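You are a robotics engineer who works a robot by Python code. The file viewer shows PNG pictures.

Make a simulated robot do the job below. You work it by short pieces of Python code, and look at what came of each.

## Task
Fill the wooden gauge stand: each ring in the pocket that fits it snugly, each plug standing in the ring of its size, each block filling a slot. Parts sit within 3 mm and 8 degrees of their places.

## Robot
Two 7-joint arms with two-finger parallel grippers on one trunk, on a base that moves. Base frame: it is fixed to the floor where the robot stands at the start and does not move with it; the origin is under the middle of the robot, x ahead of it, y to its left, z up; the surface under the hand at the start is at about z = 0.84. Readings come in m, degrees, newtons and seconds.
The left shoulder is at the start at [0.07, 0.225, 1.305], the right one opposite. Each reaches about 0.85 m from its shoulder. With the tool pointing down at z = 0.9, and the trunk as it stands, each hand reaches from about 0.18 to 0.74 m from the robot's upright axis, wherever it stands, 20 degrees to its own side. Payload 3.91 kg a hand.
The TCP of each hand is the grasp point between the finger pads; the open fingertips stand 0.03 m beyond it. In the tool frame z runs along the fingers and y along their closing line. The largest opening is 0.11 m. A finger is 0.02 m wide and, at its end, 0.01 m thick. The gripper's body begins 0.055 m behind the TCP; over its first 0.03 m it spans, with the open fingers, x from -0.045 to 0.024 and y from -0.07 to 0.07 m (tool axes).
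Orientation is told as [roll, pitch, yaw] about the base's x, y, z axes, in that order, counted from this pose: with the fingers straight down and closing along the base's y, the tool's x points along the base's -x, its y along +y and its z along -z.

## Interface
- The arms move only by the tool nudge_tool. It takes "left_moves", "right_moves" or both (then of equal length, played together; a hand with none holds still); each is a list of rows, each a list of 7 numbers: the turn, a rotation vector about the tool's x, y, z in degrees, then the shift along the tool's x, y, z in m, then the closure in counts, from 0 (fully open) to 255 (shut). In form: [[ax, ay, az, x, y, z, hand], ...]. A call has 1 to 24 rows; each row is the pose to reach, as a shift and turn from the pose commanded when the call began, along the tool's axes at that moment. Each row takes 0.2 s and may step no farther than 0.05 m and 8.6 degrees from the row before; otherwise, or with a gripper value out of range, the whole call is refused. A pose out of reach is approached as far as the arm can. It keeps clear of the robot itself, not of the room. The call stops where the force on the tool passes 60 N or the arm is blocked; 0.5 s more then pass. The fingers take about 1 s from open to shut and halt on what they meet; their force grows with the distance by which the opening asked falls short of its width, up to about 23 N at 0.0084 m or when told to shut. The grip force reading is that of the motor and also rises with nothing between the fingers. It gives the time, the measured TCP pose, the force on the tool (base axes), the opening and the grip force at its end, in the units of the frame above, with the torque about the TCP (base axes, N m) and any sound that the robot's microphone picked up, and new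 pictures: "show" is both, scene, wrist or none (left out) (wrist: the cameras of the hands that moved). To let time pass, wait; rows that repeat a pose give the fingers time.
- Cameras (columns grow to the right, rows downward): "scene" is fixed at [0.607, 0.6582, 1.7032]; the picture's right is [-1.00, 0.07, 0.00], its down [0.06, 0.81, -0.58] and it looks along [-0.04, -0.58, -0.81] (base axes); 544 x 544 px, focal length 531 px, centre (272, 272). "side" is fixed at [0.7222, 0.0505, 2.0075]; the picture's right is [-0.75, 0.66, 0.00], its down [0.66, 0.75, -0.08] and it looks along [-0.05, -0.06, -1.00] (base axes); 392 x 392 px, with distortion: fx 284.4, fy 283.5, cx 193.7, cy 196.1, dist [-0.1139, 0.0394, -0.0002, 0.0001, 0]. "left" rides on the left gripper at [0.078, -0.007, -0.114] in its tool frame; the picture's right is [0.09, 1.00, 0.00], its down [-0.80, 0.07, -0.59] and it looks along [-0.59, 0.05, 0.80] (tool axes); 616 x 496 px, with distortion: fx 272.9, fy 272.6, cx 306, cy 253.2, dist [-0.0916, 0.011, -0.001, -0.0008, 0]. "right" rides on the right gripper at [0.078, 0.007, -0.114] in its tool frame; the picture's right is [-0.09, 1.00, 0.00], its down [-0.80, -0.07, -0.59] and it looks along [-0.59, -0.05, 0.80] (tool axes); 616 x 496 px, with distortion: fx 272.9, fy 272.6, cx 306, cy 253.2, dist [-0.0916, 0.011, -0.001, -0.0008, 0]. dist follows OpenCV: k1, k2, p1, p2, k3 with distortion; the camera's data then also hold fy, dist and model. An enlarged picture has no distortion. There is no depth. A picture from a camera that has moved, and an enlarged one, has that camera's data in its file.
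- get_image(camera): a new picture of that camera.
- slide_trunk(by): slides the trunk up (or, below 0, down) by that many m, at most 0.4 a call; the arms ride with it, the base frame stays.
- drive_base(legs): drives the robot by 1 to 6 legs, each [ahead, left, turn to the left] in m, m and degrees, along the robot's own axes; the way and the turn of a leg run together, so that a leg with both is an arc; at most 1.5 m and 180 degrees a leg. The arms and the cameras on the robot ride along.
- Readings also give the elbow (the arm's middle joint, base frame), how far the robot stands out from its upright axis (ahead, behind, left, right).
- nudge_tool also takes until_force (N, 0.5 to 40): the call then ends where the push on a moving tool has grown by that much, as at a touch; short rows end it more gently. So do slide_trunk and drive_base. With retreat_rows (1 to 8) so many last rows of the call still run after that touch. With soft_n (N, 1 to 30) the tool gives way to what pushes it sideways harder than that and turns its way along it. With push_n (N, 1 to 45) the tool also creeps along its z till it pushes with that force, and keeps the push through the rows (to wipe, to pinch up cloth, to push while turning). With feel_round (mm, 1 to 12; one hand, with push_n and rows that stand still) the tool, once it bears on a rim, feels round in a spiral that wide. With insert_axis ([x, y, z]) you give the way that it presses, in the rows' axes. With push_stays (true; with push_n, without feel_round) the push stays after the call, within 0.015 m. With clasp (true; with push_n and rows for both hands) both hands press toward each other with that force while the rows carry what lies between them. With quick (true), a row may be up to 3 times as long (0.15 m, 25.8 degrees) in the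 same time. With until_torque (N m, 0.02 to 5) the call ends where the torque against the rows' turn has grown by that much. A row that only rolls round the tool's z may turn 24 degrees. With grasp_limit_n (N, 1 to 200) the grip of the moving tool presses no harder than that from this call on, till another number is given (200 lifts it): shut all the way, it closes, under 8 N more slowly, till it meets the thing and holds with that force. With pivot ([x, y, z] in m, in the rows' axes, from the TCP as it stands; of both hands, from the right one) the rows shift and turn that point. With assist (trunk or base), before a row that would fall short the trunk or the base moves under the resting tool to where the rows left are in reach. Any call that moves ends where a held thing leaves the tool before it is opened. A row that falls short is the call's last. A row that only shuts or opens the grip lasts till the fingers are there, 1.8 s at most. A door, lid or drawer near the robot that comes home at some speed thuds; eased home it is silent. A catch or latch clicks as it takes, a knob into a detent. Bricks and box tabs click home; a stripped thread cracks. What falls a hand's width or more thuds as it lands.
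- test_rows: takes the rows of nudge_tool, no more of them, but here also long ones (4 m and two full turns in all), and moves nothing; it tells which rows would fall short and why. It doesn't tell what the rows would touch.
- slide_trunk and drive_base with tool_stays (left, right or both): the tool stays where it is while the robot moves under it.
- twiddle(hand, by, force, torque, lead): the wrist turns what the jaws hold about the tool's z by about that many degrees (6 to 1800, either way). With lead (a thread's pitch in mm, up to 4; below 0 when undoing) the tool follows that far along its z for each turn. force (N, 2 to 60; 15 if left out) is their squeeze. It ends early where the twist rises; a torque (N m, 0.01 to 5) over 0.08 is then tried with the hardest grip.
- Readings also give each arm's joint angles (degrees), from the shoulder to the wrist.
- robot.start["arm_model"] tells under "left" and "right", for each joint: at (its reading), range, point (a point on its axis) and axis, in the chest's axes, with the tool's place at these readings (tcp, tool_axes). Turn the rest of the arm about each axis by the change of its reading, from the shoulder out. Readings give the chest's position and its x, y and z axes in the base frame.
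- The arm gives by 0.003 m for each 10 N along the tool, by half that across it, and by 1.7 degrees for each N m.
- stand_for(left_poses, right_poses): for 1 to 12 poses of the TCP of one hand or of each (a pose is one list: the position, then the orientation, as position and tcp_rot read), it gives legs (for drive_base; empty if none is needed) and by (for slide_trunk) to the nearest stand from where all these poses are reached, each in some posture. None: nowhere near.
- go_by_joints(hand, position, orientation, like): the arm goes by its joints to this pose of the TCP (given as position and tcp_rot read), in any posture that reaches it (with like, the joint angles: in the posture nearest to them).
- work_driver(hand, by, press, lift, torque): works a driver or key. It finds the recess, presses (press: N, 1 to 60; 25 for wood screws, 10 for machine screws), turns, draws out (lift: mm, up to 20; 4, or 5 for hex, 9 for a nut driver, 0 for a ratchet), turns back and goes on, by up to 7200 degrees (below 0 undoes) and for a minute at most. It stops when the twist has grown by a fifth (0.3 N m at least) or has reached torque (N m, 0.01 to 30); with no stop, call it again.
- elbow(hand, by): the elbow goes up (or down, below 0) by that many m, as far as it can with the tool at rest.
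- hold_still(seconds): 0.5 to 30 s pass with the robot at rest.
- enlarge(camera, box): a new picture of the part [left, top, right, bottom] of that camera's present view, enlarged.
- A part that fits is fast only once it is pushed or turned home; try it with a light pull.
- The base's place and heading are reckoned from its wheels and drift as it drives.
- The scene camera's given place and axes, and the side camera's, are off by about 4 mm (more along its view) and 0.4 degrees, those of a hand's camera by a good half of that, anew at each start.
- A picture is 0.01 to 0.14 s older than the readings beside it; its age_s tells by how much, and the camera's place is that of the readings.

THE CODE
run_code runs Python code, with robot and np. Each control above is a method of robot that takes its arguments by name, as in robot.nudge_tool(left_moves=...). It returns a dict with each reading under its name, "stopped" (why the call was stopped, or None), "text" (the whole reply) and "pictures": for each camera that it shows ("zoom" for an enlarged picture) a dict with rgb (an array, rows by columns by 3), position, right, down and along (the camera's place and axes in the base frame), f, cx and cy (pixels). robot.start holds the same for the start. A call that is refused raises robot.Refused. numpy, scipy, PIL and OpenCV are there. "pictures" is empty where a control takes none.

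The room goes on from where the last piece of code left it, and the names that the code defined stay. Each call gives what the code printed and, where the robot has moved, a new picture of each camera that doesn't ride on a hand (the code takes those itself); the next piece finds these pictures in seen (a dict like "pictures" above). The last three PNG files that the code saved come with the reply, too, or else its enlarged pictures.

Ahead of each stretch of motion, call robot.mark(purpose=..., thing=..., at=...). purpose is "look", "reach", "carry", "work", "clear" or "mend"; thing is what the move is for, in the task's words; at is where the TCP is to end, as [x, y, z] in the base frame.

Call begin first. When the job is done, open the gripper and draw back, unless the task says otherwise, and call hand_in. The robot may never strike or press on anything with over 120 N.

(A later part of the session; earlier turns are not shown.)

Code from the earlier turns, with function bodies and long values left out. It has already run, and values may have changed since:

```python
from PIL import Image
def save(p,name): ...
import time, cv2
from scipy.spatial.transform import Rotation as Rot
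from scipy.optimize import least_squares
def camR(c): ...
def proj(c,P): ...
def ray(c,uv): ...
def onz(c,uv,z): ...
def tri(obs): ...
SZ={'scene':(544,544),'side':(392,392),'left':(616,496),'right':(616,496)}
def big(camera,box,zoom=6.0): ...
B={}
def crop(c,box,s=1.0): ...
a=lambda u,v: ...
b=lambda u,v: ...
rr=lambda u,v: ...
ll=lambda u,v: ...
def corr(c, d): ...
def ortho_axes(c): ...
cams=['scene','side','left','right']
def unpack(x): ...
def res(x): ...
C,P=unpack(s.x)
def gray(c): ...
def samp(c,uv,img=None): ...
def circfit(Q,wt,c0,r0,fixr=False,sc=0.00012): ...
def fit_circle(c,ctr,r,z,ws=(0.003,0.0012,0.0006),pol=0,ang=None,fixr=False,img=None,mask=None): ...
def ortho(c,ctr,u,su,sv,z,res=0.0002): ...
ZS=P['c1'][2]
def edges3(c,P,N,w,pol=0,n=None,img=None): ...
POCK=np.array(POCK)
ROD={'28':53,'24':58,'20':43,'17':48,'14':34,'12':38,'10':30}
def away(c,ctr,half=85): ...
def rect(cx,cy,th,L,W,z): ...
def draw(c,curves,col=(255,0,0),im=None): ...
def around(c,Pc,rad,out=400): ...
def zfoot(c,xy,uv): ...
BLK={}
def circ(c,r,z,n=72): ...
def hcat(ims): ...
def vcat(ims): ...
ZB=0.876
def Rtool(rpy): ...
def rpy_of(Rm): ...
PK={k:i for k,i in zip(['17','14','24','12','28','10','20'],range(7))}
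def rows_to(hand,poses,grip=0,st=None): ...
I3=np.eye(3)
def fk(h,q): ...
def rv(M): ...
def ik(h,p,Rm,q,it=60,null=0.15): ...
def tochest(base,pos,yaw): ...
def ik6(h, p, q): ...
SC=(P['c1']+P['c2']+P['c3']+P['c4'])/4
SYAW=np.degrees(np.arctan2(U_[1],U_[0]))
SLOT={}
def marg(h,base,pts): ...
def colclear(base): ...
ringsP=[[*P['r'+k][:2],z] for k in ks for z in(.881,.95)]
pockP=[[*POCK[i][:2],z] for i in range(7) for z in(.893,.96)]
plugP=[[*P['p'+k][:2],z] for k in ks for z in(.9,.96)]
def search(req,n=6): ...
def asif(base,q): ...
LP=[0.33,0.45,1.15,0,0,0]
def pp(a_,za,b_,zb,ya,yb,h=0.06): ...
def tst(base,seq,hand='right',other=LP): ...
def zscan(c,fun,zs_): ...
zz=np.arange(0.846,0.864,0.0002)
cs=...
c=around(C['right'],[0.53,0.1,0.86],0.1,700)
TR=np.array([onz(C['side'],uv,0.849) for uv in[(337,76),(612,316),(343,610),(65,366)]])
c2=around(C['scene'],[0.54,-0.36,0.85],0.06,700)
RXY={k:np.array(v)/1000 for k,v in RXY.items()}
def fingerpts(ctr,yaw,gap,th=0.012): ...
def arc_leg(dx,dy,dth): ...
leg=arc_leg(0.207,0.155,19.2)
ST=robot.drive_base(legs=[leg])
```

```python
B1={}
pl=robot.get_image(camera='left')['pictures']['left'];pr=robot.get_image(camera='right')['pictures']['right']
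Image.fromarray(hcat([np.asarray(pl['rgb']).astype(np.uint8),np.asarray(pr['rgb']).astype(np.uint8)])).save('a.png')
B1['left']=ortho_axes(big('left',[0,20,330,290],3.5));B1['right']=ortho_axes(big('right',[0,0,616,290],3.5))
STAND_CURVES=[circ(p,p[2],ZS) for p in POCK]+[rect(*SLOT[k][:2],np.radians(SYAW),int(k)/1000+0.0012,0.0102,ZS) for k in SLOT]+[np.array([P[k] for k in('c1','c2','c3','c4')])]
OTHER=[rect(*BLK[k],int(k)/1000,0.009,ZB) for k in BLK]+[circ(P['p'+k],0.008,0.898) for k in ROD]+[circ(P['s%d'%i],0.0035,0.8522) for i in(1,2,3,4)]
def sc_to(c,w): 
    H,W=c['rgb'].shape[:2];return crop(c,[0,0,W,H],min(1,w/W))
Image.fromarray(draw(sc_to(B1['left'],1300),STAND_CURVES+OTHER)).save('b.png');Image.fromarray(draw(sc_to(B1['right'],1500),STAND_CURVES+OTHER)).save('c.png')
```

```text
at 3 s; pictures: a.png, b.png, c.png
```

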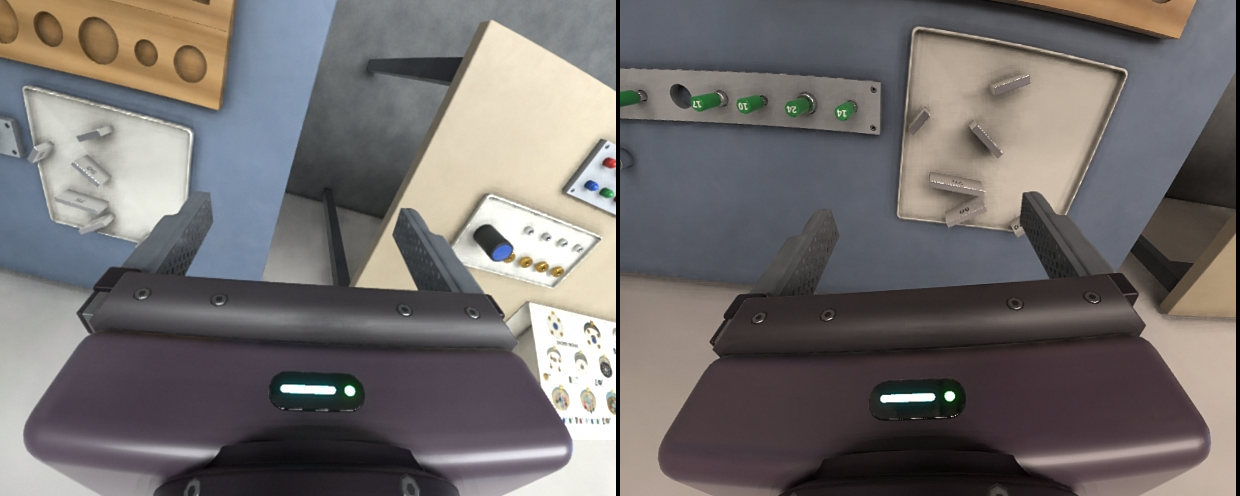

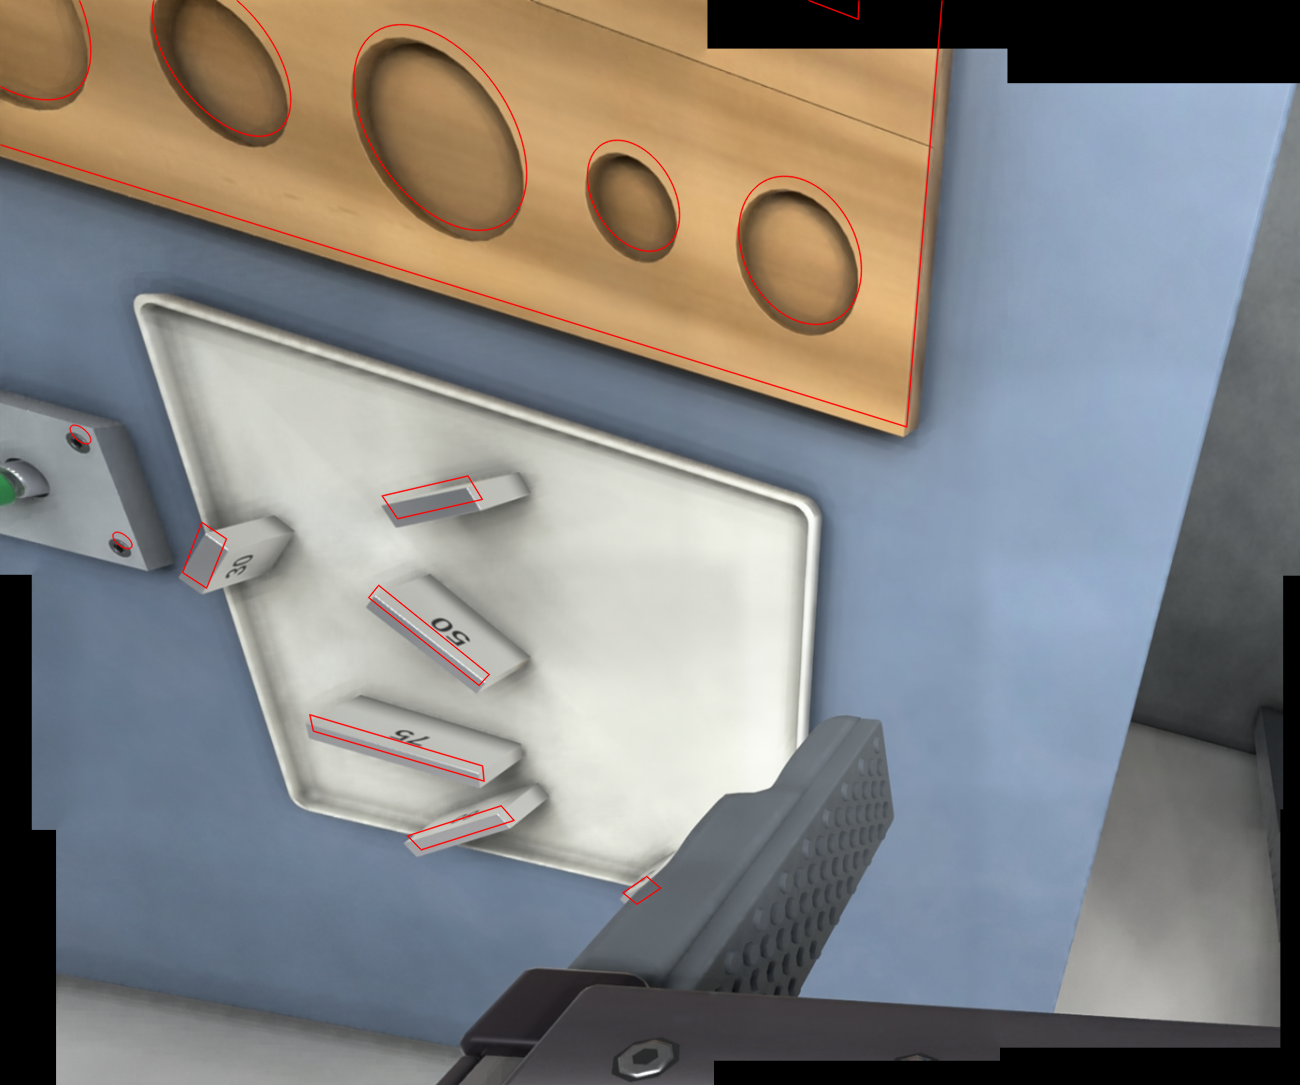

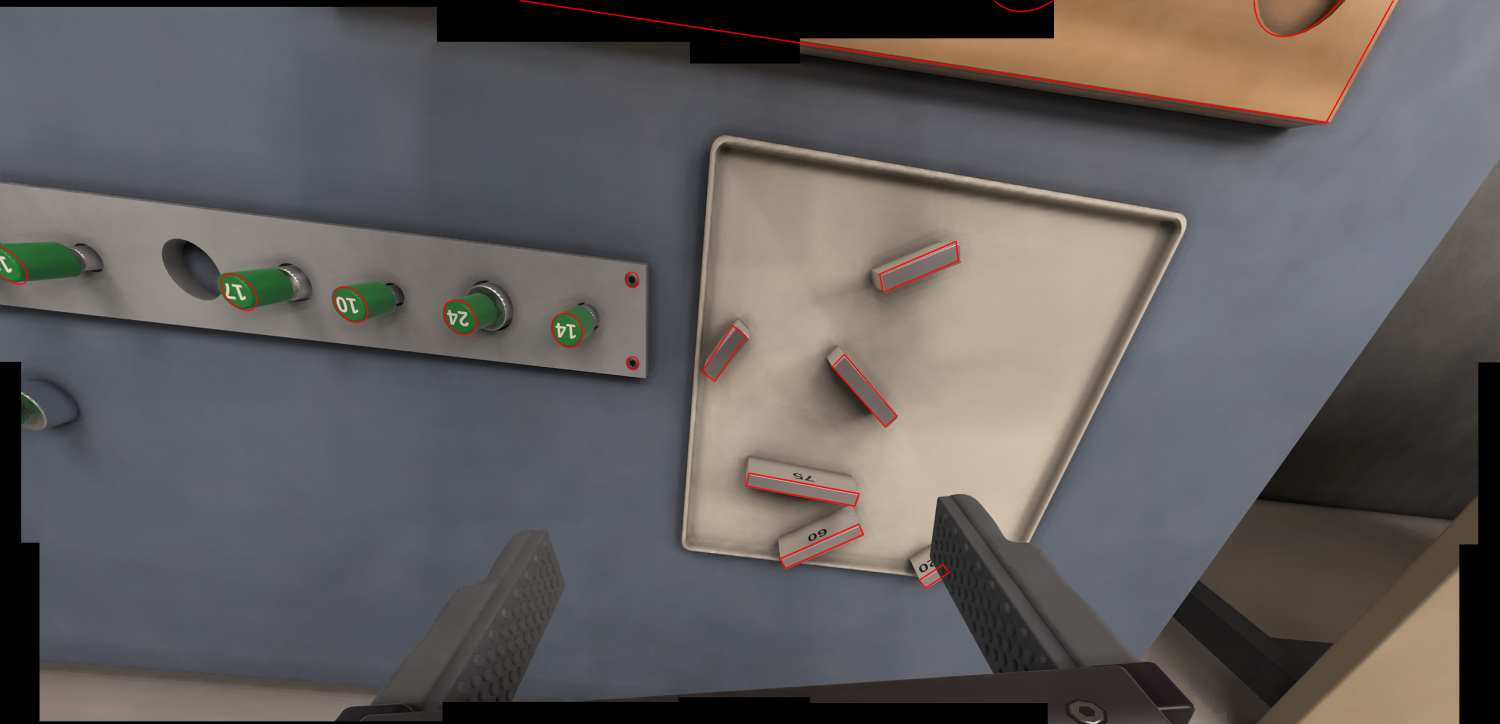

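```python
def TT(Rm,p): M=np.eye(4);M[:3,:3]=Rm;M[:3,3]=p;return M
def Tz(x,y,z,yaw): return TT(Rot.from_euler('z',yaw,degrees=True).as_matrix(),[x,y,z])
def Texp(d): return TT(cv2.Rodrigues(np.array(d[3:6],float))[0],d[:3])
def Tlog(M): return np.r_[M[:3,3],Rot.from_matrix(M[:3,:3]).as_rotvec()]
inv=np.linalg.inv
def Tcam(c):
    U,_,Vt=np.linalg.svd(camR(c).T);return TT(U@Vt,np.asarray(c['position']))
def setcam(c,M):
    o=dict(c);o['position']=M[:3,3].copy();o['right'],o['down'],o['along']=M[:3,0].copy(),M[:3,1].copy(),M[:3,2].copy();return o
def ap(M,X): return np.asarray(X)@M[:3,:3].T+M[:3,3]
def unit(v): return v/np.linalg.norm(v,axis=-1,keepdims=True)
TS0=Tz(*SC,SYAW)
SM=dict(pock=[np.r_[ap(inv(TS0),[p[0],p[1],ZS])[:2],p[2]] for p in POCK],slot={k:np.r_[ap(inv(TS0),SLOT[k])[:2],int(k)/1000+0.0012,0.0102] for k in SLOT},L=0.4808,W=0.1501)
def seg(a_,b_,n_,step=0.0015,trim=0.001):
    a_,b_=np.array(a_,float),np.array(b_,float);L=np.linalg.norm(b_-a_);m=max(3,int(L/step));t=np.linspace(trim/L,1-trim/L,m)
    return a_+t[:,None]*(b_-a_),np.tile(np.array(n_,float),(m,1)),np.tile((b_-a_)/L,(m,1))
def pk_pts(p):
    m=int(2*np.pi*p[2]/0.0015);th=np.linspace(0,2*np.pi,m,endpoint=False);N=np.c_[np.cos(th),np.sin(th),0*th]
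    return np.r_[p[:2],0]+N*p[2],N,np.c_[-N[:,1],N[:,0],0*th]
def rc_pts(x,y,L,W,z=0,step=0.0015,trim=0.001,sides=(0,1,2,3)):
    S=[seg([x-L/2,y-W/2,z],[x+L/2,y-W/2,z],[0,-1,0],step,trim),seg([x-L/2,y+W/2,z],[x+L/2,y+W/2,z],[0,1,0],step,trim),
       seg([x-L/2,y-W/2,z],[x-L/2,y+W/2,z],[-1,0,0],step*0.6,trim),seg([x+L/2,y-W/2,z],[x+L/2,y+W/2,z],[1,0,0],step*0.6,trim)]
    return tuple(np.vstack([S[i][j] for i in sides]) for j in range(3))
def cat(parts): return tuple(np.vstack([p[j] for p in parts]) for j in range(3))
def stand_model(skip=(),only=None):
    def f(co):
        parts=[pk_pts(p) for i,p in enumerate(SM['pock']) if i not in skip and (only is None or i in only)]+[rc_pts(*v) for k,v in SM['slot'].items() if k not in skip and (only is None or k in only)]
        if only is None:
            X,N,T_=rc_pts(0,0,SM['L'],SM['W'],step=0.003);vis=((co-X)*N).sum(1)<-0.004
            parts.append((X[vis],-N[vis],T_[vis]))
        return cat(parts)
    return dict(f=f,pol=1,check='wood')
def rgb_at(c,uv):
    H,W=c['rgb'].shape[:2];return c['rgb'][np.clip(uv[:,1].astype(int),0,H-1),np.clip(uv[:,0].astype(int),0,W-1)].astype(float)
def iswood(v): return (v[:,0]>1.35*v[:,2])&(v[:,0]>50)&(v[:,0]>v[:,1])
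def fitpose(c,model,T0,sig,ws=(0.004,0.002,0.001,0.0006,0.0006),mask=None,gmin=1.0):
    # object pose in the frame of c; sig: prior sigmas (m, deg) in object axes about T0
    T=T0.copy();sg=np.r_[sig[:3],np.radians(sig[3:])];H_,W_=c['rgb'].shape[:2];gray(c)
    img=model['img'](c) if 'img' in model else None
    for w in ws:
        co=ap(inv(T),c['position']);X,N,Tg=model['f'](co)
        n=unit(np.cross(Tg,X-co));n*=np.sign((n*N).sum(1))[:,None]
        Xw=ap(T,X);nw=n@T[:3,:3].T;dep=(Xw-c['position'])@c['along'];uv=proj(c,Xw)
        ok=(dep>0.03)&(uv[:,0]>3)&(uv[:,0]<W_-3)&(uv[:,1]>3)&(uv[:,1]<H_-3)
        ok[ok]&=rgb_at(c,uv[ok]).sum(1)>0
        if mask is not None: ok[ok]&=mask(uv[ok])
        X,n,Xw,nw,dep=X[ok],n[ok],Xw[ok],nw[ok],dep[ok]
        Q,g=edges3(c,Xw,nw,w,model['pol'],img=img);ok=g>gmin
        if model.get('check')=='wood': ok&=iswood(rgb_at(c,proj(c,Q+nw*0.0008)))
        if callable(model.get('check')): ok&=model['check'](c,Q,nw)
        ntot=len(X);X,n,t,dep,Q=X[ok],n[ok],((Q-Xw)*nw).sum(1)[ok],dep[ok],Q[ok]
        J=np.c_[n,np.cross(X,n)];s0=np.maximum(0.00006,0.5*dep/c['f']);e0=Tlog(inv(T0)@T);d=np.zeros(6)
        for it in range(15):
            sc=np.maximum(w*0.5*0.75**it,2*s0);r=J@d-t;wt=1/(1+(r/sc)**2)**2/s0**2/8
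            d=np.linalg.solve((J*wt[:,None]).T@J+np.diag(1/sg**2),(J*wt[:,None]).T@t-e0/sg**2)
        T=T@Texp(d)
    r=J@d-t;inl=np.abs(r)<3*s0;A=np.c_[J,-r]*np.sqrt(wt)[:,None];Rq=np.linalg.qr(A,mode='r')
    cov=inv((J*wt[:,None]).T@J+np.diag(1/sg**2))
    return dict(T=T,rel=inv(Tcam(c))@T,S=Rq[:6,:6],s=Rq[:6,6],n=int(inl.sum()),ntot=ntot,rms=float(np.sqrt(np.mean(r[inl]**2))*1000),sd=np.sqrt(np.diag(cov)),Q=Q,inl=inl,r=r,X=X,nn=n)
def desc(f): 
    T=f['T'];return 'p %s rpy %s n %d/%d rms %.3f sd %s'%((T[:3,3]*1000).round(2),Rot.from_matrix(T[:3,:3]).as_euler('xyz',degrees=True).round(2),f['n'],f['ntot'],f['rms'],(f['sd'][:3]*1000).round(2))
for rep in range(2):
    FS={cn:fitpose(C[cn],stand_model(),TS0,[.005]*3+[1]*3,ws=(0.0015,0.001,0.0006)) for cn in cams}
    for cn in cams: print(cn,desc(FS[cn]))
    for k in list(range(7))+list(SM['slot']):
        A=[];b_=[]
        for cn in ('left','right','scene'):
            try: f=fitpose(C[cn],stand_model(only=[k]),FS[cn]['T'],[1e-7]*3+[1e-5]*3,ws=(0.0008,))
            except Exception: continue
            X,n,t=f['X'][f['inl']],f['nn'][f['inl']],-f['r'][f['inl']]
            v=SM['pock'][k] if isinstance(k,int) else SM['slot'][k];dl=X[:,:2]-v[:2]
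            if isinstance(k,int): A.append(np.c_[n[:,:2],(n[:,:2]*unit(dl)).sum(1)])
            else:
                end=np.abs(np.abs(dl[:,0])-v[2]/2)<1e-6;A.append(np.c_[n[:,:2],end*n[:,0]*np.sign(dl[:,0])/2,~end*n[:,1]*np.sign(dl[:,1])/2])
            b_.append(t)
        v+=np.linalg.lstsq(np.vstack(A),np.concatenate(b_),rcond=None)[0]
print(np.round(np.array(SM['pock'])*[1000,1000,2000],2));print({k:(v*1000).round(2).tolist() for k,v in SM['slot'].items()})
```

```text
scene p [521.65 181.58 862.44] rpy [ 0.14 -0.13 97.48] n 1398/1398 rms 0.104 sd [0.14 0.05 0.27]
side p [521.74 181.34 862.26] rpy [-1.800e-01  8.000e-02  9.749e+01] n 1481/1481 rms 0.138 sd [0.05 0.07 0.36]
left p [521.42 181.56 862.22] rpy [-0.12 -0.11 97.49] n 1416/1481 rms 0.098 sd [0.03 0.03 0.06]
right p [521.23 181.21 862.6 ] rpy [3.000e-02 9.000e-02 9.758e+01] n 936/948 rms 0.081 sd [0.08 0.04 0.12]
numpy/_core/fromnumeric.py:3860: RuntimeWarning: Mean of empty slice.
  return _methods._mean(a, axis=axis, dtype=dtype,
numpy/_core/_methods.py:144: RuntimeWarning: invalid value encountered in scalar divide
  ret = ret.dtype.type(ret / rcount)
scene p [521.65 181.62 862.48] rpy [ 2.000e-02 -1.200e-01  9.749e+01] n 1397/1397 rms 0.076 sd [0.13 0.05 0.26]
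side p [521.75 181.32 862.29] rpy [-1.700e-01  7.000e-02  9.749e+01] n 1480/1480 rms 0.111 sd [0.05 0.07 0.36]
left p [521.45 181.57 862.17] rpy [-1.100e-01 -9.000e-02  9.748e+01] n 1415/1480 rms 0.066 sd [0.03 0.03 0.06]
right p [521.2  181.09 862.78] rpy [1.200e-01 9.000e-02 9.759e+01] n 935/947 rms 0.059 sd [0.08 0.04 0.11]
[[-194.28  -28.14   49.3 ]
 [-131.08  -28.13   35.32]
 [ -62.86  -28.11   59.28]
 [   7.3   -28.11   39.33]
 [  74.95  -28.08   54.29]
 [ 138.54  -28.07   31.32]
 [ 197.15  -28.02   44.27]]
{'40': [-192.73, 46.98, 41.28, 10.22], '60': [-112.5, 47.0, 61.37, 10.24], '30': [-37.25, 46.99, 31.29, 10.25], '75': [45.42, 47.0, 76.32, 10.27], '20': [123.06, 47.0, 21.18, 10.27], '50': [188.14, 47.02, 51.26, 10.23]}
at 3 s; pictures: none, as the robot has not moved
```

```python
def Ttool(st,h): return TT(Rtool(st[h+'_tcp_rot']),st[h+'_position'])
CT={}
for h in('left','right'):
    CT[h]=np.mean([inv(Ttool(robot.start,h))@Tcam(B[h]),inv(Ttool(ST,h))@Tcam(B1[h])],0)
    print(h,(inv(Ttool(robot.start,h))@Tcam(B[h]))[:3].round(4).tolist());print(h,(inv(Ttool(ST,h))@Tcam(B1[h]))[:3].round(4).tolist())
def zoomat(cam,Pw,c0,zoom=6):
    uv=proj(c0,Pw);W,H=SZ[cam];w,h=W/zoom,H/zoom
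    l=int(np.clip(uv[0]-w/2,0,W-w));t=int(np.clip(uv[1]-h/2,0,H-h))
    c=dict(robot.enlarge(camera=cam,box=[l,t,l+int(w),t+int(h)])['pictures']['zoom']);c['rgb']=np.asarray(c['rgb']).astype(np.uint8);return ortho_axes(c)
FZ={};ims=[]
for h,c0 in(('left',pl),('right',pr)):
    Tt=Ttool(ST,h);row=[]
    for sg in(-1,1):
        c=zoomat(h,ap(Tt,[0,sg*0.055,0.02]),c0);FZ[h,sg]=c
        cu=ap(Tt,np.array([[.01,sg*.055,-.02],[.01,sg*.055,.03],[-.01,sg*.055,.03],[-.01,sg*.055,-.02]]))
        im=np.clip(c['rgb'].astype(float)*1.6,0,255).astype(np.uint8)
        row.append(draw(c,[cu],im=im))
    Image.fromarray(hcat(row)).save(h+'f.png')
```

```text
left [[0.09, -0.7995, -0.5939, 0.0777], [0.9959, 0.0727, 0.0531, -0.006], [0.0007, -0.5963, 0.8028, -0.1135]]
left [[0.0894, -0.8009, -0.5921, 0.0772], [0.996, 0.0706, 0.0549, -0.0074], [-0.0022, -0.5946, 0.804, -0.114]]
right [[-0.0881, -0.8002, -0.5932, 0.0769], [0.9961, -0.0718, -0.051, 0.007], [-0.0018, -0.5954, 0.8034, -0.1151]]
right [[-0.0888, -0.7996, -0.594, 0.0753], [0.996, -0.0718, -0.0523, 0.0061], [-0.0009, -0.5963, 0.8028, -0.1138]]
at 3 s; pictures: leftf.png, rightf.png
```

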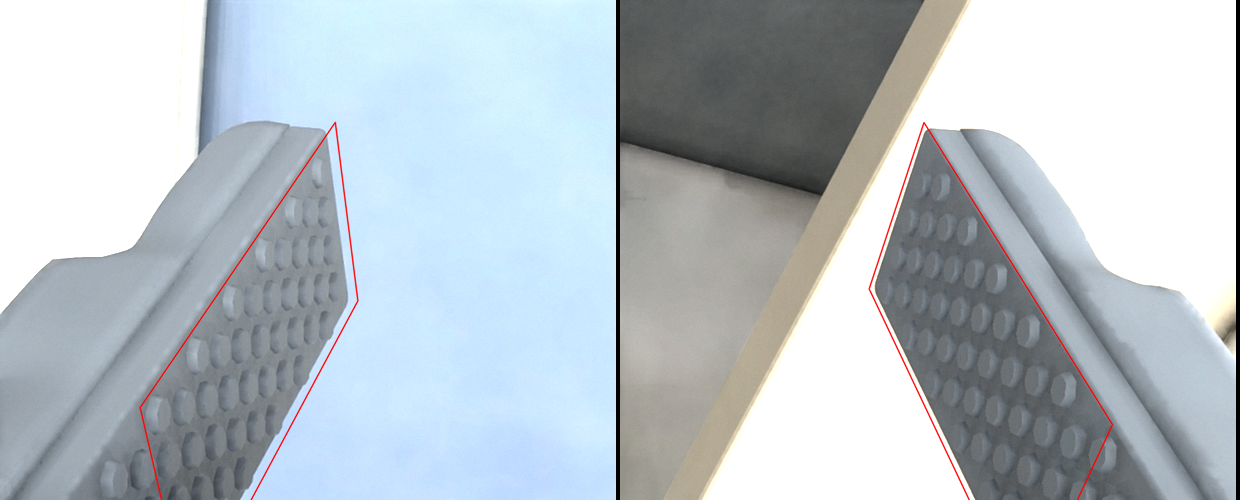

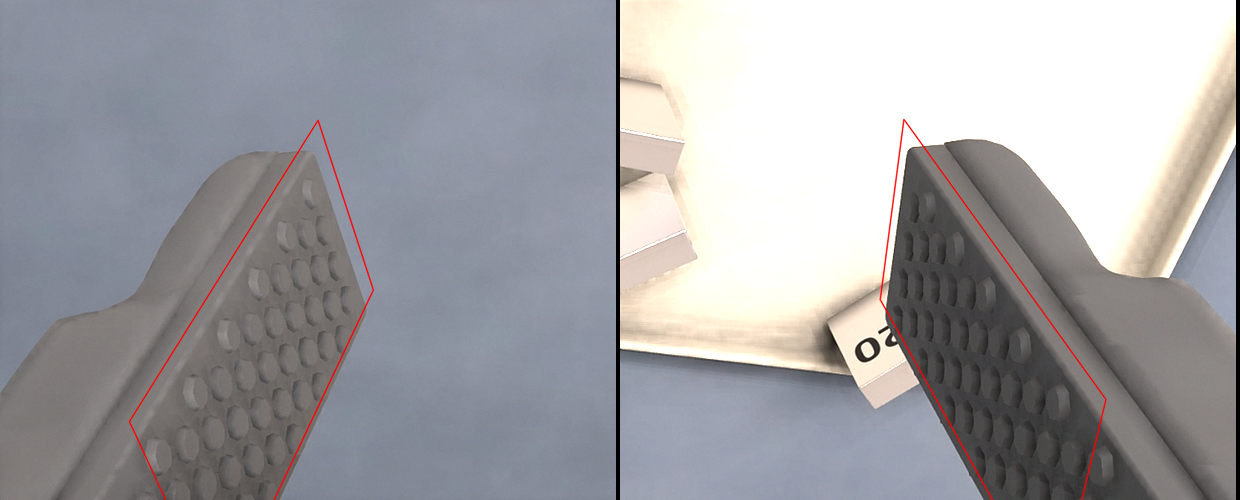

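```python
def avgT(Ms):
    return TT(Rot.from_matrix([M[:3,:3] for M in Ms]).mean().as_matrix(),np.mean([M[:3,3] for M in Ms],0))
Rn=[(inv(Ttool(robot.start,'left'))@Tcam(B['left']))[:3,:3],(inv(Ttool(ST,'left'))@Tcam(B1['left']))[:3,:3]]
My=np.diag([1,-1,1.]);Mx=np.diag([-1,1,1.])
Rn+=[My@(inv(Ttool(s_,'right'))@Tcam(b_['right']))[:3,:3]@Mx for s_,b_ in((robot.start,B),(ST,B1))]
Rl=Rot.from_matrix(Rn).mean().as_matrix()
CTN={'left':TT(Rl,[0.078,-0.007,-0.114]),'right':TT(My@Rl@Mx,[0.078,0.007,-0.114])}
FC={('left',-1):[(327,128),(349,301)],('left',1):[(306,128),(254,288)],('right',-1):[(311,151),(367,311)],('right',1):[(288,147),(265,318)]}
VIEWS=[]
def addview(h,stand,c,st,meas):
    VIEWS.append(dict(h=h,stand=stand,Tc=Tcam(c),Tr=Ttool(st,h),meas=meas));return VIEWS[-1]
def pack(f,c): return dict(rel=f['rel'],S=f['S'],s=f['s'])
OBJ={'stand':TS0.copy()};OBJ['stand'][2,3]=0.862
OBJ0={};OSIG={}
for h in('left','right'): addview(h,0,B[h],robot.start,{'stand':pack(FS[h],None)})
f=fitpose(B1['left'],stand_model(),TS0,[.01]*3+[1]*3,ws=(0.007,0.004,0.002,0.001,0.0006));print(desc(f));addview('left',1,B1['left'],ST,{'stand':pack(f,None)})
# screws and plug tops seen from the right camera
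c=sc_to(B1['right'],1500)
PTS=[dict(h='right',stand=1,Tc=Tcam(c),c=c,uv=np.array([(632,279.5),(632.5,363),(1327,122),(1393,0.5)][:3],float),X=np.array([P['s4'],P['s3'],P['c4']]))]
XH={h:np.zeros(6) for h in CTN};DS={0:np.zeros(6),1:np.zeros(6)};DC={0:np.array([0,0,0.86]),1:np.array([0.21,0.16,0.86])}
HELD=[]
def Dm(s_,d=None):
    d=DS[s_] if d is None else d;return TT(I3,DC[s_])@Texp(d)@TT(I3,-DC[s_])
def calib(verbose=True,sv=(0.0004,0.04)):
    hs=list(XH);ss=list(DS);os_=list(OBJ0);nv=len(VIEWS)
    def un(x):
        i=0;Xh={h:x[6*j:6*j+6] for j,h in enumerate(hs)};i=12
        Ds={s_:x[i+6*j:i+6*j+6] for j,s_ in enumerate(ss)};i+=6*len(ss)
        Ob={o:x[i+6*j:i+6*j+6] for j,o in enumerate(os_)};i+=6*len(os_)
        return Xh,Ds,Ob,x[i:i+3]
    svv=np.r_[[sv[0]]*3,[np.radians(sv[1])]*3]
    def parts(x):
        Xh,Ds,Ob,fg=un(x);r=[];vn=[]
        CTt={h:CTN[h]@Texp(Xh[h]) for h in hs};DD={s_:Dm(s_,Ds[s_]) for s_ in ss}
        OT={o:OBJ0[o]@Texp(Ob[o]) for o in os_};OT['stand']=OBJ['stand']
        for v in VIEWS:
            Tc=DD[v['stand']]@v['Tc']@Texp(Xh[v['h']]);A=[];b_=[]
            Tt=Tc@inv(CTt[v['h']])
            for o,m in v['meas'].items():
                d=Tlog(inv(m['rel'])@inv(Tc)@OT[o]);M=inv(OT[o])@Tt;Rm=M[:3,:3];t=M[:3,3]
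                K=np.array([[0,-t[2],t[1]],[t[2],0,-t[0]],[-t[1],t[0],0]]);Ad=np.block([[Rm,K@Rm],[np.zeros((3,3)),Rm]])
                A.append(m['S']@Ad*svv);b_.append(m['S']@d-m['s'])
            A=np.vstack(A+[np.eye(6)]);b_=np.concatenate(b_+[np.zeros(6)]);n_=np.linalg.lstsq(A,b_,rcond=None)[0]
            r.append(b_-A@n_);vn.append(n_*svv)
        for p in PTS:
            cc=setcam(p['c'],DD[p['stand']]@p['Tc']@Texp(Xh[p['h']]));r.append(((proj(cc,p['X'])-p['uv'])/1.5).ravel())
        for (h,sg),uv in FC.items():
            cc=setcam(FZ[h,sg],CTt[h]);X=np.array([[0.01+fg[0],sg*(0.055+fg[1]),0.03+fg[2]],[-0.01-fg[0],sg*(0.055+fg[1]),0.03+fg[2]]])
            r.append(((proj(cc,X)-uv)/1.5).ravel())
        for h,pc in HELD: r.append([ap(CTt[h],pc)[1]/0.0003])
        r.append((fg-[0,0.0003,0])/[0.001,0.0003,0.0004])
        for h in hs: r.append(Xh[h]/np.r_[[0.002]*3,[np.radians(0.2)]*3])
        for s_ in ss: r.append(Ds[s_]/np.r_[0.005,0.005,0.002,np.radians([0.1,0.1,0.5])])
        if 1 in ss: r.append([(Ds[s_][2]-Ds[0][2])/0.0005 for s_ in ss[1:]])
        for o in os_: r.append(Ob[o]/OSIG[o])
        return np.concatenate(r),vn,OT
    x0=np.concatenate([XH[h] for h in hs]+[DS[s_] for s_ in ss]+[Tlog(inv(OBJ0[o])@OBJ[o]) for o in os_]+[np.zeros(3)])
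    s=least_squares(lambda x:parts(x)[0],x0,x_scale=0.001,loss='soft_l1',f_scale=2.0,max_nfev=15)
    Xh,Ds,Ob,fg=un(s.x);r,vn,OT=parts(s.x);XH.update(Xh);DS.update(Ds);OBJ.update(OT)
    for v,n_ in zip(VIEWS,vn): v['noise']=n_
    fm=lambda d:str((d[:3]*1000).round(2))+str(np.degrees(d[3:]).round(2))
    if verbose:
        print('cost',round(2*s.cost,1),len(r),'fg',(fg*1000).round(2))
        for h in hs: print(' X',h,fm(Xh[h]))
        for s_ in ss: print(' D',s_,fm(Ds[s_]))
        for n_ in vn[-verbose:]: print('  view',fm(n_))
calib(5)
def CTt(h): return CTN[h]@Texp(XH[h])
STAND=1
def truecam(h,c): return setcam(c,Dm(STAND)@Tcam(c)@Texp(XH[h]))
def tool_from_cam(h,c): return Dm(STAND)@Tcam(c)@inv(CTN[h])
def Tt_(p,yaw): return TT(Rtool([0,0,yaw]),p)
def fT(T): return str((T[:3,3]*1000).round(1))+str(rpy_of(T[:3,:3]).round(2))
EST={'left':tool_from_cam('left',pl),'right':tool_from_cam('right',pr)}
for h in EST: print(h,fT(EST[h]),fT(Dm(1)@Ttool(ST,h)))
def rounded(pts,rad):
    pts=[np.array(p,float) for p in pts];out=[pts[0]]
    for i in range(1,len(pts)-1):
        a_,b_,c_=pts[i-1],pts[i],pts[i+1];la,lc=np.linalg.norm(a_-b_),np.linalg.norm(c_-b_)
        ra,rc=rad[i-1] if isinstance(rad,list) else (rad,rad)
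        A=b_+(a_-b_)/la*min(ra,la*(1 if i==1 else 0.5));Cc=b_+(c_-b_)/lc*min(rc,lc*(1 if i==len(pts)-2 else 0.5))
        for t in np.linspace(0,1,30): out.append((1-t)**2*A+2*t*(1-t)*b_+t*t*Cc)
    out.append(pts[-1]);return np.array(out)
def cnt(gap): return float(np.clip(255*(1-gap/0.11),0,255))
def plan(T0,via,T1,g0,g1,rad=0.08,vmax=0.046,N=None,rot=(0,1),gr=(0,1),nmin=3):
    pts=rounded([T0[:3,3]]+list(via)+[T1[:3,3]],rad);sl=np.r_[0,np.cumsum(np.linalg.norm(np.diff(pts,axis=0),axis=1))];L=max(sl[-1],1e-9)
    w=Rot.from_matrix(T0[:3,:3].T@T1[:3,:3]).as_rotvec()
    sm=lambda u,ab:(lambda v:0.5*v+0.5*v*v*(3-2*v))(np.clip((u-ab[0])/(ab[1]-ab[0]),0,1))
    for n in ([N] if N else range(nmin,25)):
        for ramp in ([3,2.5,2,1.5] if n==24 or N else [3]):
            k=np.arange(n)+0.5;v=np.minimum(1,np.minimum(k+0.3,n-k+0.1)/min(ramp,n/2));u=np.cumsum(v)/v.sum()
            ur=sm(np.arange(1,n+1)/n,rot)
            ok=np.diff(np.r_[0,u]).max()*L<=(vmax if n<24 else 0.0495) and np.diff(np.r_[0,ur]).max()*np.degrees(np.linalg.norm(w))<=8.2
            if ok: break
        if ok: break
    assert ok,('too long',L)
    Pp=np.c_[[np.interp(u*L,sl,pts[:,j]) for j in range(3)]].T;ug=sm(np.arange(1,n+1)/n,gr)
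    return [[float(x) for x in[*np.degrees(w*ur[i]),*(T0[:3,:3].T@(Pp[i]-T0[:3,3])),g0+(g1-g0)*ug[i]]] for i in range(n)]
GR={'left':0.,'right':0.}
def brief(r,h): return '%s | t %.1f pos %s rot %s F %s gap %.4f grip %.1f q %s %s'%(r['stopped'],r['clock'],r[h+'_position'],r[h+'_tcp_rot'],r[h+'_ft_force'],r[h+'_finger_gap'],r[h+'_grasp_force'],[int(v) for v in r[h+'_joint angles']],{k:v for k,v in r.items() if 'sound' in k or 'heard' in k or 'short' in k})
T1=Tt_([*RXY['24'],0.927],70);TL=Tt_([0.29,0.70,1.12],25)
rr_=plan(EST['right'],[[0.72,-0.40,1.03]],T1,0,cnt(0.074),rad=0.2);rl_=plan(EST['left'],[],TL,0,0,N=len(rr_))
print(len(rr_),robot.test_rows(right_moves=rr_,left_moves=rl_)['text'])
```

```text
p [525.18 181.37 862.96] rpy [-0.17  0.12 97.34] n 478/479 rms 0.077 sd [0.22 0.06 0.36]
cost 19.2 86 fg [-0.41  0.46 -0.09]
 X left [0.31 0.87 0.8 ][ 0.25 -0.05  0.16]
 X right [-0.07 -0.43  2.11][-0.06 -0.13  0.13]
 D 0 [-1.07 -0.46  0.34][-0.05 -0.    0.05]
 D 1 [-1.28 -1.85  0.07][0.08 0.04 0.29]
  view [ 0.24  0.31 -0.48][0.03 0.01 0.01]
  view [-0.23 -0.31  0.25][0. 0. 0.]
  view [0.21 0.12 0.39][-0.04  0.    0.  ]
left [ 535.6  550.1 1165. ][ 0.02  0.3  18.81] [ 534.9  550.  1165.1][-0.11  0.21 18.79]
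right [ 742.5  180.3 1106.3][-0.08  0.26 18.91] [ 739.6  180.2 1106.4][-0.11  0.31 18.89]
19 right hand would fall short: row 9, 10, 11, 12, 13, 14, 15, 16, 17, 18, 19 (row 9: joint 3, 5 at its end (1 is at the shoulder); short by 0.042 m and 3.0 degrees; another posture of the arm reaches the last pose; with assist the robot looks for a place from which the rows are in reach)
at 3 s; pictures: scene, side
```

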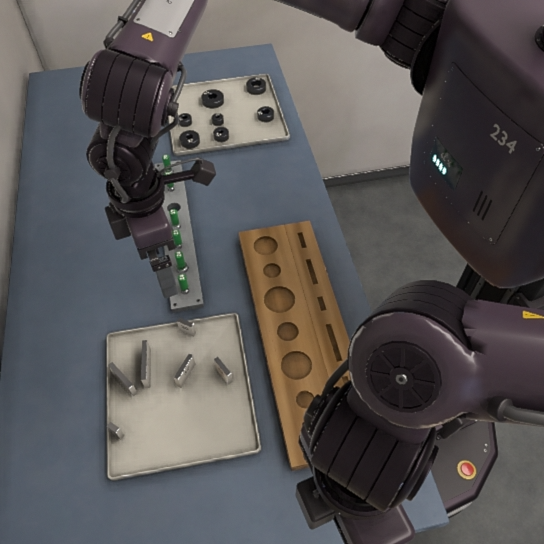

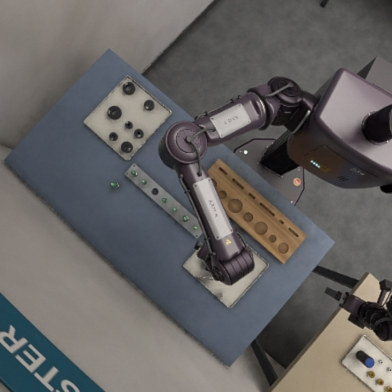

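```python
for k,yaw in(('24',70),('12',70),('10',70),('14',50)):
  for via in ([[0.70,0.0,0.96],[0.70,-0.36,0.95]],[[0.66,0.05,0.96],[0.68,-0.33,0.95]],[[0.69,-0.1,0.96]],[[0.76,0.0,0.97],[0.75,-0.33,0.97]]):
    T1=Tt_([*RXY[k],0.927],yaw)
    rr_=plan(EST['right'],via,T1,0,cnt(0.074),rad=0.15);rl_=plan(EST['left'],[],TL,0,0,N=len(rr_))
    print(k,via,len(rr_),robot.test_rows(right_moves=rr_,left_moves=rl_)['text'][:150])
```

```text
24 [[0.7, 0.0, 0.96], [0.7, -0.36, 0.95]] 19 every row is in reach
24 [[0.66, 0.05, 0.96], [0.68, -0.33, 0.95]] 19 every row is in reach
24 [[0.69, -0.1, 0.96]] 19 every row is in reach
24 [[0.76, 0.0, 0.97], [0.75, -0.33, 0.97]] 19 every row is in reach
12 [[0.7, 0.0, 0.96], [0.7, -0.36, 0.95]] 16 every row is in reach
12 [[0.66, 0.05, 0.96], [0.68, -0.33, 0.95]] 16 every row is in reach
12 [[0.69, -0.1, 0.96]] 16 every row is in reach
12 [[0.76, 0.0, 0.97], [0.75, -0.33, 0.97]] 17 every row is in reach
10 [[0.7, 0.0, 0.96], [0.7, -0.36, 0.95]] 17 every row is in reach
10 [[0.66, 0.05, 0.96], [0.68, -0.33, 0.95]] 18 every row is in reach
10 [[0.69, -0.1, 0.96]] 17 every row is in reach
10 [[0.76, 0.0, 0.97], [0.75, -0.33, 0.97]] 18 every row is in reach
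14 [[0.7, 0.0, 0.96], [0.7, -0.36, 0.95]] 17 every row is in reach
14 [[0.66, 0.05, 0.96], [0.68, -0.33, 0.95]] 18 every row is in reach
14 [[0.69, -0.1, 0.96]] 17 every row is in reach
14 [[0.76, 0.0, 0.97], [0.75, -0.33, 0.97]] 17 every row is in reach
at 3 s; pictures: scene, side
```

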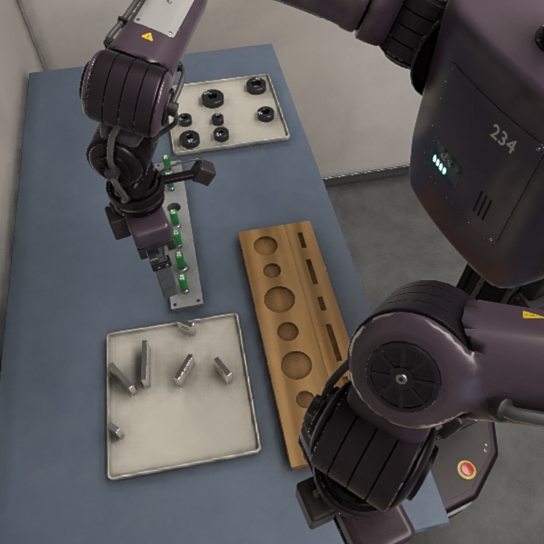

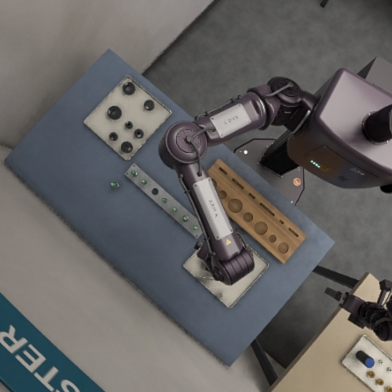

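```python
T1=Tt_([*RXY['24'],0.927],70)
rr_=plan(EST['right'],[[0.69,-0.1,0.96]],T1,0,cnt(0.074),rad=0.15);rl_=plan(EST['left'],[],TL,0,0,N=len(rr_))
robot.mark(purpose='reach',thing='ring 24',at=[float(v) for v in T1[:3,3]])
ST=robot.nudge_tool(right_moves=rr_,left_moves=rl_,show='wrist');GR['right']=cnt(0.074)
print(ST['text'])
pr=ST['pictures']['right'];pl=ST['pictures']['left']
EST={'left':tool_from_cam('left',pl),'right':tool_from_cam('right',pr)}
for h in EST: print(h,fT(EST[h]),fT(Dm(1)@Ttool(ST,h)))
print(fT(T1))
c=truecam('right',pr);c['rgb']=np.asarray(c['rgb']).astype(np.uint8)
Image.fromarray(draw(c,[circ(RXY[k],ROD[k]/2000,0.861) for k in ROD])).save('a.png')
```

```text
clock: 8.4
left_position: [0.2913, 0.7001, 1.1211]
left_tcp_rot: [-0.1, 0.0, 24.7]
left_ft_force: [-0.8, -0.2, -0.6]
left_wrist_torque: [-0.02, 0.0, 0.03]
left_finger_gap: 0.11
left_grasp_force: 0.0
left_joint angles: [32.6, 134.6, -45.4, 127.0, -63.6, 26.3, 110.3]
left_elbow: [0.0419, 0.5745, 1.4841]
right_position: [0.6751, -0.5061, 0.9246]
right_tcp_rot: [-0.3, 0.0, 69.5]
right_ft_force: [0.2, 0.7, 0.2]
right_wrist_torque: [-0.01, -0.02, -0.01]
right_finger_gap: 0.074
right_grasp_force: 0.0
right_joint angles: [84.1, 85.3, -125.4, 38.7, -60.3, 30.7, 1.1]
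right_elbow: [0.4811, -0.3046, 1.2921]
left joints allow a turn about the tool's z of: [280.0, -60.0]
right joints allow a turn about the tool's z of: [180.0, -170.0]
trunk travel left (down, up): [-0.8, 0.14]
robot x, y, heading: [0.2084, 0.1565, 18.6]
stands out: [0.313, 0.265, 0.559, 0.859]
chest position: [0.2115, 0.1569, 1.3065]
chest axes: [[0.9479, 0.3185, -0.0016], [-0.3185, 0.9479, 0.0011], [0.0018, -0.0005, 1.0]]
left [ 289.3  698.1 1120.3][ 0.   -0.17 24.87] [ 287.5  698.3 1121.9][-1.000e-02  0.000e+00  2.499e+01]
right [ 679.7 -504.2  922.9][-2.70e-01  2.00e-02  6.99e+01] [ 677.2 -505.7  923.4][-2.300e-01 -6.000e-02  6.979e+01]
[ 677.2 -506.1  927. ][ 0.  0. 70.]
at 8 s; pictures: scene, side, a.png
```

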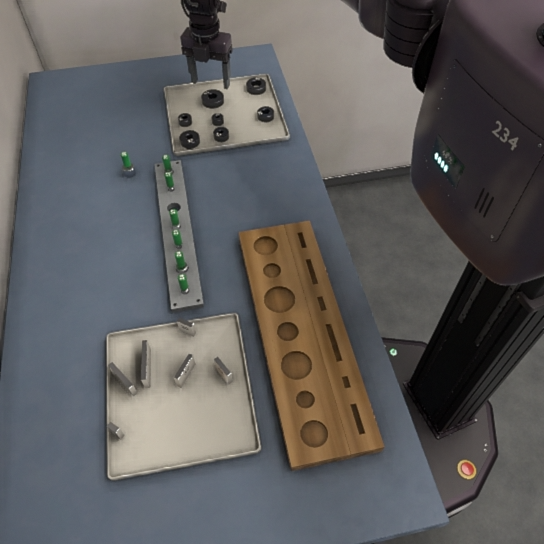

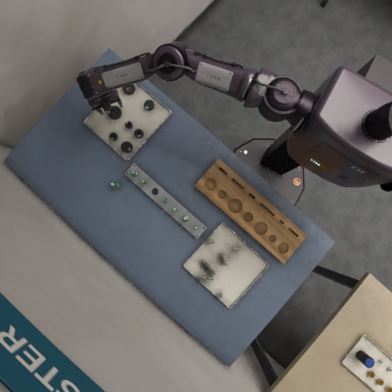

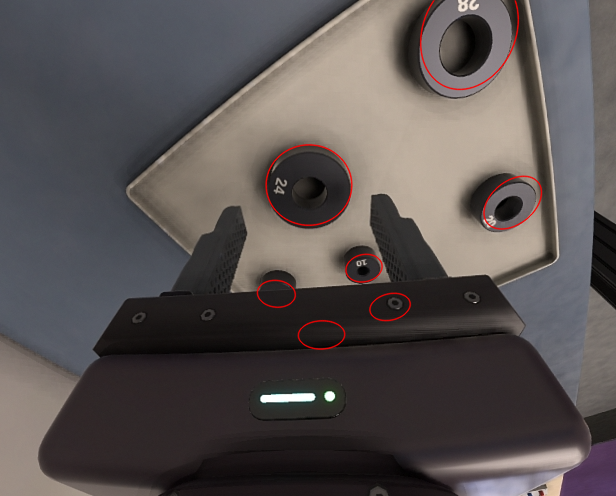

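```python
def cyl_model(R,H,rho=0.001,parts='tbs',pol=1,step=0.0012,**kw):
    def f(co):
        out=[];m=max(60,int(2*np.pi*R/step));th=np.linspace(0,2*np.pi,m,endpoint=False)
        e=np.c_[np.cos(th),np.sin(th),0*th];Tg=np.c_[-e[:,1],e[:,0],0*th]
        for nm,z,sg in(('t',-rho,1),('b',-H+rho,-1)):
            if nm not in parts: continue
            A=e*(R-rho)+[0,0,z];n=unit(np.cross(Tg,A-co));n*=np.sign((n*e).sum(1))[:,None];ok=n[:,2]*sg>0.02
            out.append(((A+rho*n)[ok],n[ok],Tg[ok]))
        d=np.linalg.norm(co[:2])
        if 's' in parts and d>R*1.05:
            a0=np.arctan2(co[1],co[0])
            for sg in(-1,1):
                a_=a0+sg*np.arccos(R/d);e1=np.array([np.cos(a_),np.sin(a_),0]);out.append(seg(e1*R+[0,0,-rho],e1*R+[0,0,-H+rho],e1,step,0.0005))
        return cat(out)
    return dict(f=f,pol=pol,**kw)
def box8(x,y,z): return np.array([[a_,b_,c_] for a_ in x for b_ in y for c_ in z],float)
def hullmask(c,sets):
    H,W=c['rgb'].shape[:2];m=np.zeros((H,W),np.uint8)
    for X in sets:
        if ((X-c['position'])@c['along']).min()<0.005: continue
        uv=np.clip(proj(c,X),-2e4,2e4);cv2.fillConvexPoly(m,cv2.convexHull(uv.astype(np.int32)),1)
    return lambda uv: m[np.clip(uv[:,1].astype(int),0,H-1),np.clip(uv[:,0].astype(int),0,W-1)]==0
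def grip_sets(h,c,gap):
    Tt=Tcam(c)@inv(CTt(h));S=[box8([-0.03,0.025],[-0.075,0.075],[-0.075,-0.053])]
    for sg in(-1,1):
        S.append(box8([-.0115,.0115],[sg*(gap/2-0.0008),sg*(gap/2+0.011)],[-0.06,0.031]));S.append(box8([-.013,.013],[sg*(gap/2),sg*(gap/2+0.019)],[-0.06,0.012]))
    return [ap(Tt,s_) for s_ in S]
def cylset(T,R,H): return ap(T,np.vstack([circ([0,0],R,0,24),circ([0,0],R,-H,24)]))
def show_fit(c,fs,w=1300,box=None):
    cc=c if box is None else crop(c,box);cc=sc_to(cc,w);im=np.ascontiguousarray(cc['rgb']).copy()
    for f in fs:
        for uv,i in zip(proj(cc,f['Q']),f['inl']): cv2.circle(im,(int(uv[0]),int(uv[1])),1,(0,255,0) if i else (255,0,0),-1)
    return im
raw=ortho_axes(big('right',[250,0,560,290],4));c=truecam('right',raw)
mk=hullmask(c,grip_sets('right',c,0.074))
for rho in (0.0003,0.0007,0.001,0.0015):
  for H in (0.018,0.02,0.022):
    fs=[fitpose(c,cyl_model(ROD[k]/2000,H,rho),Tz(*RXY[k],0.861,0),[.01,.01,.01,.1,.1,.01],ws=(0.005,0.003,0.0015,0.0007,0.0007),mask=mk) for k in('24','28','20','10')]
    print(rho,H,[((f['T'][:3,3]*1000).round(1).tolist(),f['n'],round(f['rms'],3)) for f in fs])
fs=[fitpose(c,cyl_model(ROD[k]/2000,0.02,0.001),Tz(*RXY[k],0.861,0),[.01,.01,.01,.1,.1,.01],ws=(0.005,0.003,0.0015,0.0007,0.0007),mask=mk) for k in('24','28','20','10')]
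Image.fromarray(show_fit(c,fs)).save('a.png')
```

```text
0.0003 0.018 [([679.2, -500.9, 857.3], 120, 0.086), ([567.3, -546.6, 863.1], 68, 0.081), ([547.2, -428.3, 857.8], 100, 0.093), ([667.4, -428.5, 872.6], 51, 0.11)]
0.0003 0.02 [([679.3, -500.0, 855.8], 129, 0.101), ([564.5, -545.4, 858.5], 90, 0.058), ([547.3, -428.4, 858.0], 93, 0.086), ([667.7, -420.6, 864.2], 48, 0.122)]
0.0003 0.022 [([679.7, -499.5, 855.0], 116, 0.119), ([564.5, -545.4, 858.5], 92, 0.061), ([545.8, -426.5, 855.8], 78, 0.106), ([667.7, -420.7, 866.2], 48, 0.122)]
0.0007 0.018 [([679.1, -501.2, 858.2], 114, 0.069), ([567.4, -546.7, 863.6], 71, 0.09), ([547.5, -428.7, 858.5], 103, 0.107), ([667.7, -420.8, 862.2], 50, 0.109)]
0.0007 0.02 [([679.3, -500.1, 856.3], 125, 0.092), ([564.6, -545.4, 858.9], 83, 0.047), ([545.7, -426.3, 855.9], 90, 0.12), ([667.7, -420.7, 864.0], 48, 0.111)]
0.0007 0.022 [([679.6, -499.6, 855.5], 119, 0.115), ([564.6, -545.4, 858.9], 92, 0.059), ([547.3, -428.4, 858.2], 100, 0.095), ([667.7, -420.7, 866.0], 48, 0.115)]
0.001 0.018 [([679.1, -501.4, 858.7], 111, 0.059), ([567.3, -546.6, 863.7], 69, 0.087), ([547.5, -428.7, 858.7], 100, 0.099), ([667.4, -428.4, 872.0], 52, 0.116)]
0.001 0.02 [([679.2, -500.3, 856.8], 125, 0.094), ([565.9, -546.0, 861.2], 69, 0.074), ([546.0, -426.8, 856.6], 89, 0.109), ([667.7, -420.7, 863.7], 49, 0.113)]
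0.001 0.022 [([679.5, -499.8, 856.0], 125, 0.117), ([564.6, -545.4, 859.1], 89, 0.055), ([547.4, -428.6, 858.6], 95, 0.096), ([667.7, -420.6, 865.7], 48, 0.11)]
0.0015 0.018 [([679.0, -501.7, 859.6], 109, 0.066), ([567.6, -546.8, 864.6], 68, 0.083), ([547.9, -429.4, 859.7], 86, 0.087), ([667.4, -428.5, 871.8], 51, 0.117)]
0.0015 0.02 [([679.1, -500.6, 857.7], 122, 0.101), ([567.3, -546.6, 864.0], 70, 0.081), ([547.0, -428.0, 858.3], 95, 0.106), ([667.7, -420.7, 863.4], 49, 0.101)]
0.0015 0.022 [([679.3, -500.0, 856.8], 128, 0.104), ([564.7, -545.4, 859.6], 89, 0.059), ([547.5, -428.6, 859.0], 93, 0.098), ([667.7, -420.6, 865.3], 48, 0.104)]
at 8 s; pictures: a.png
```

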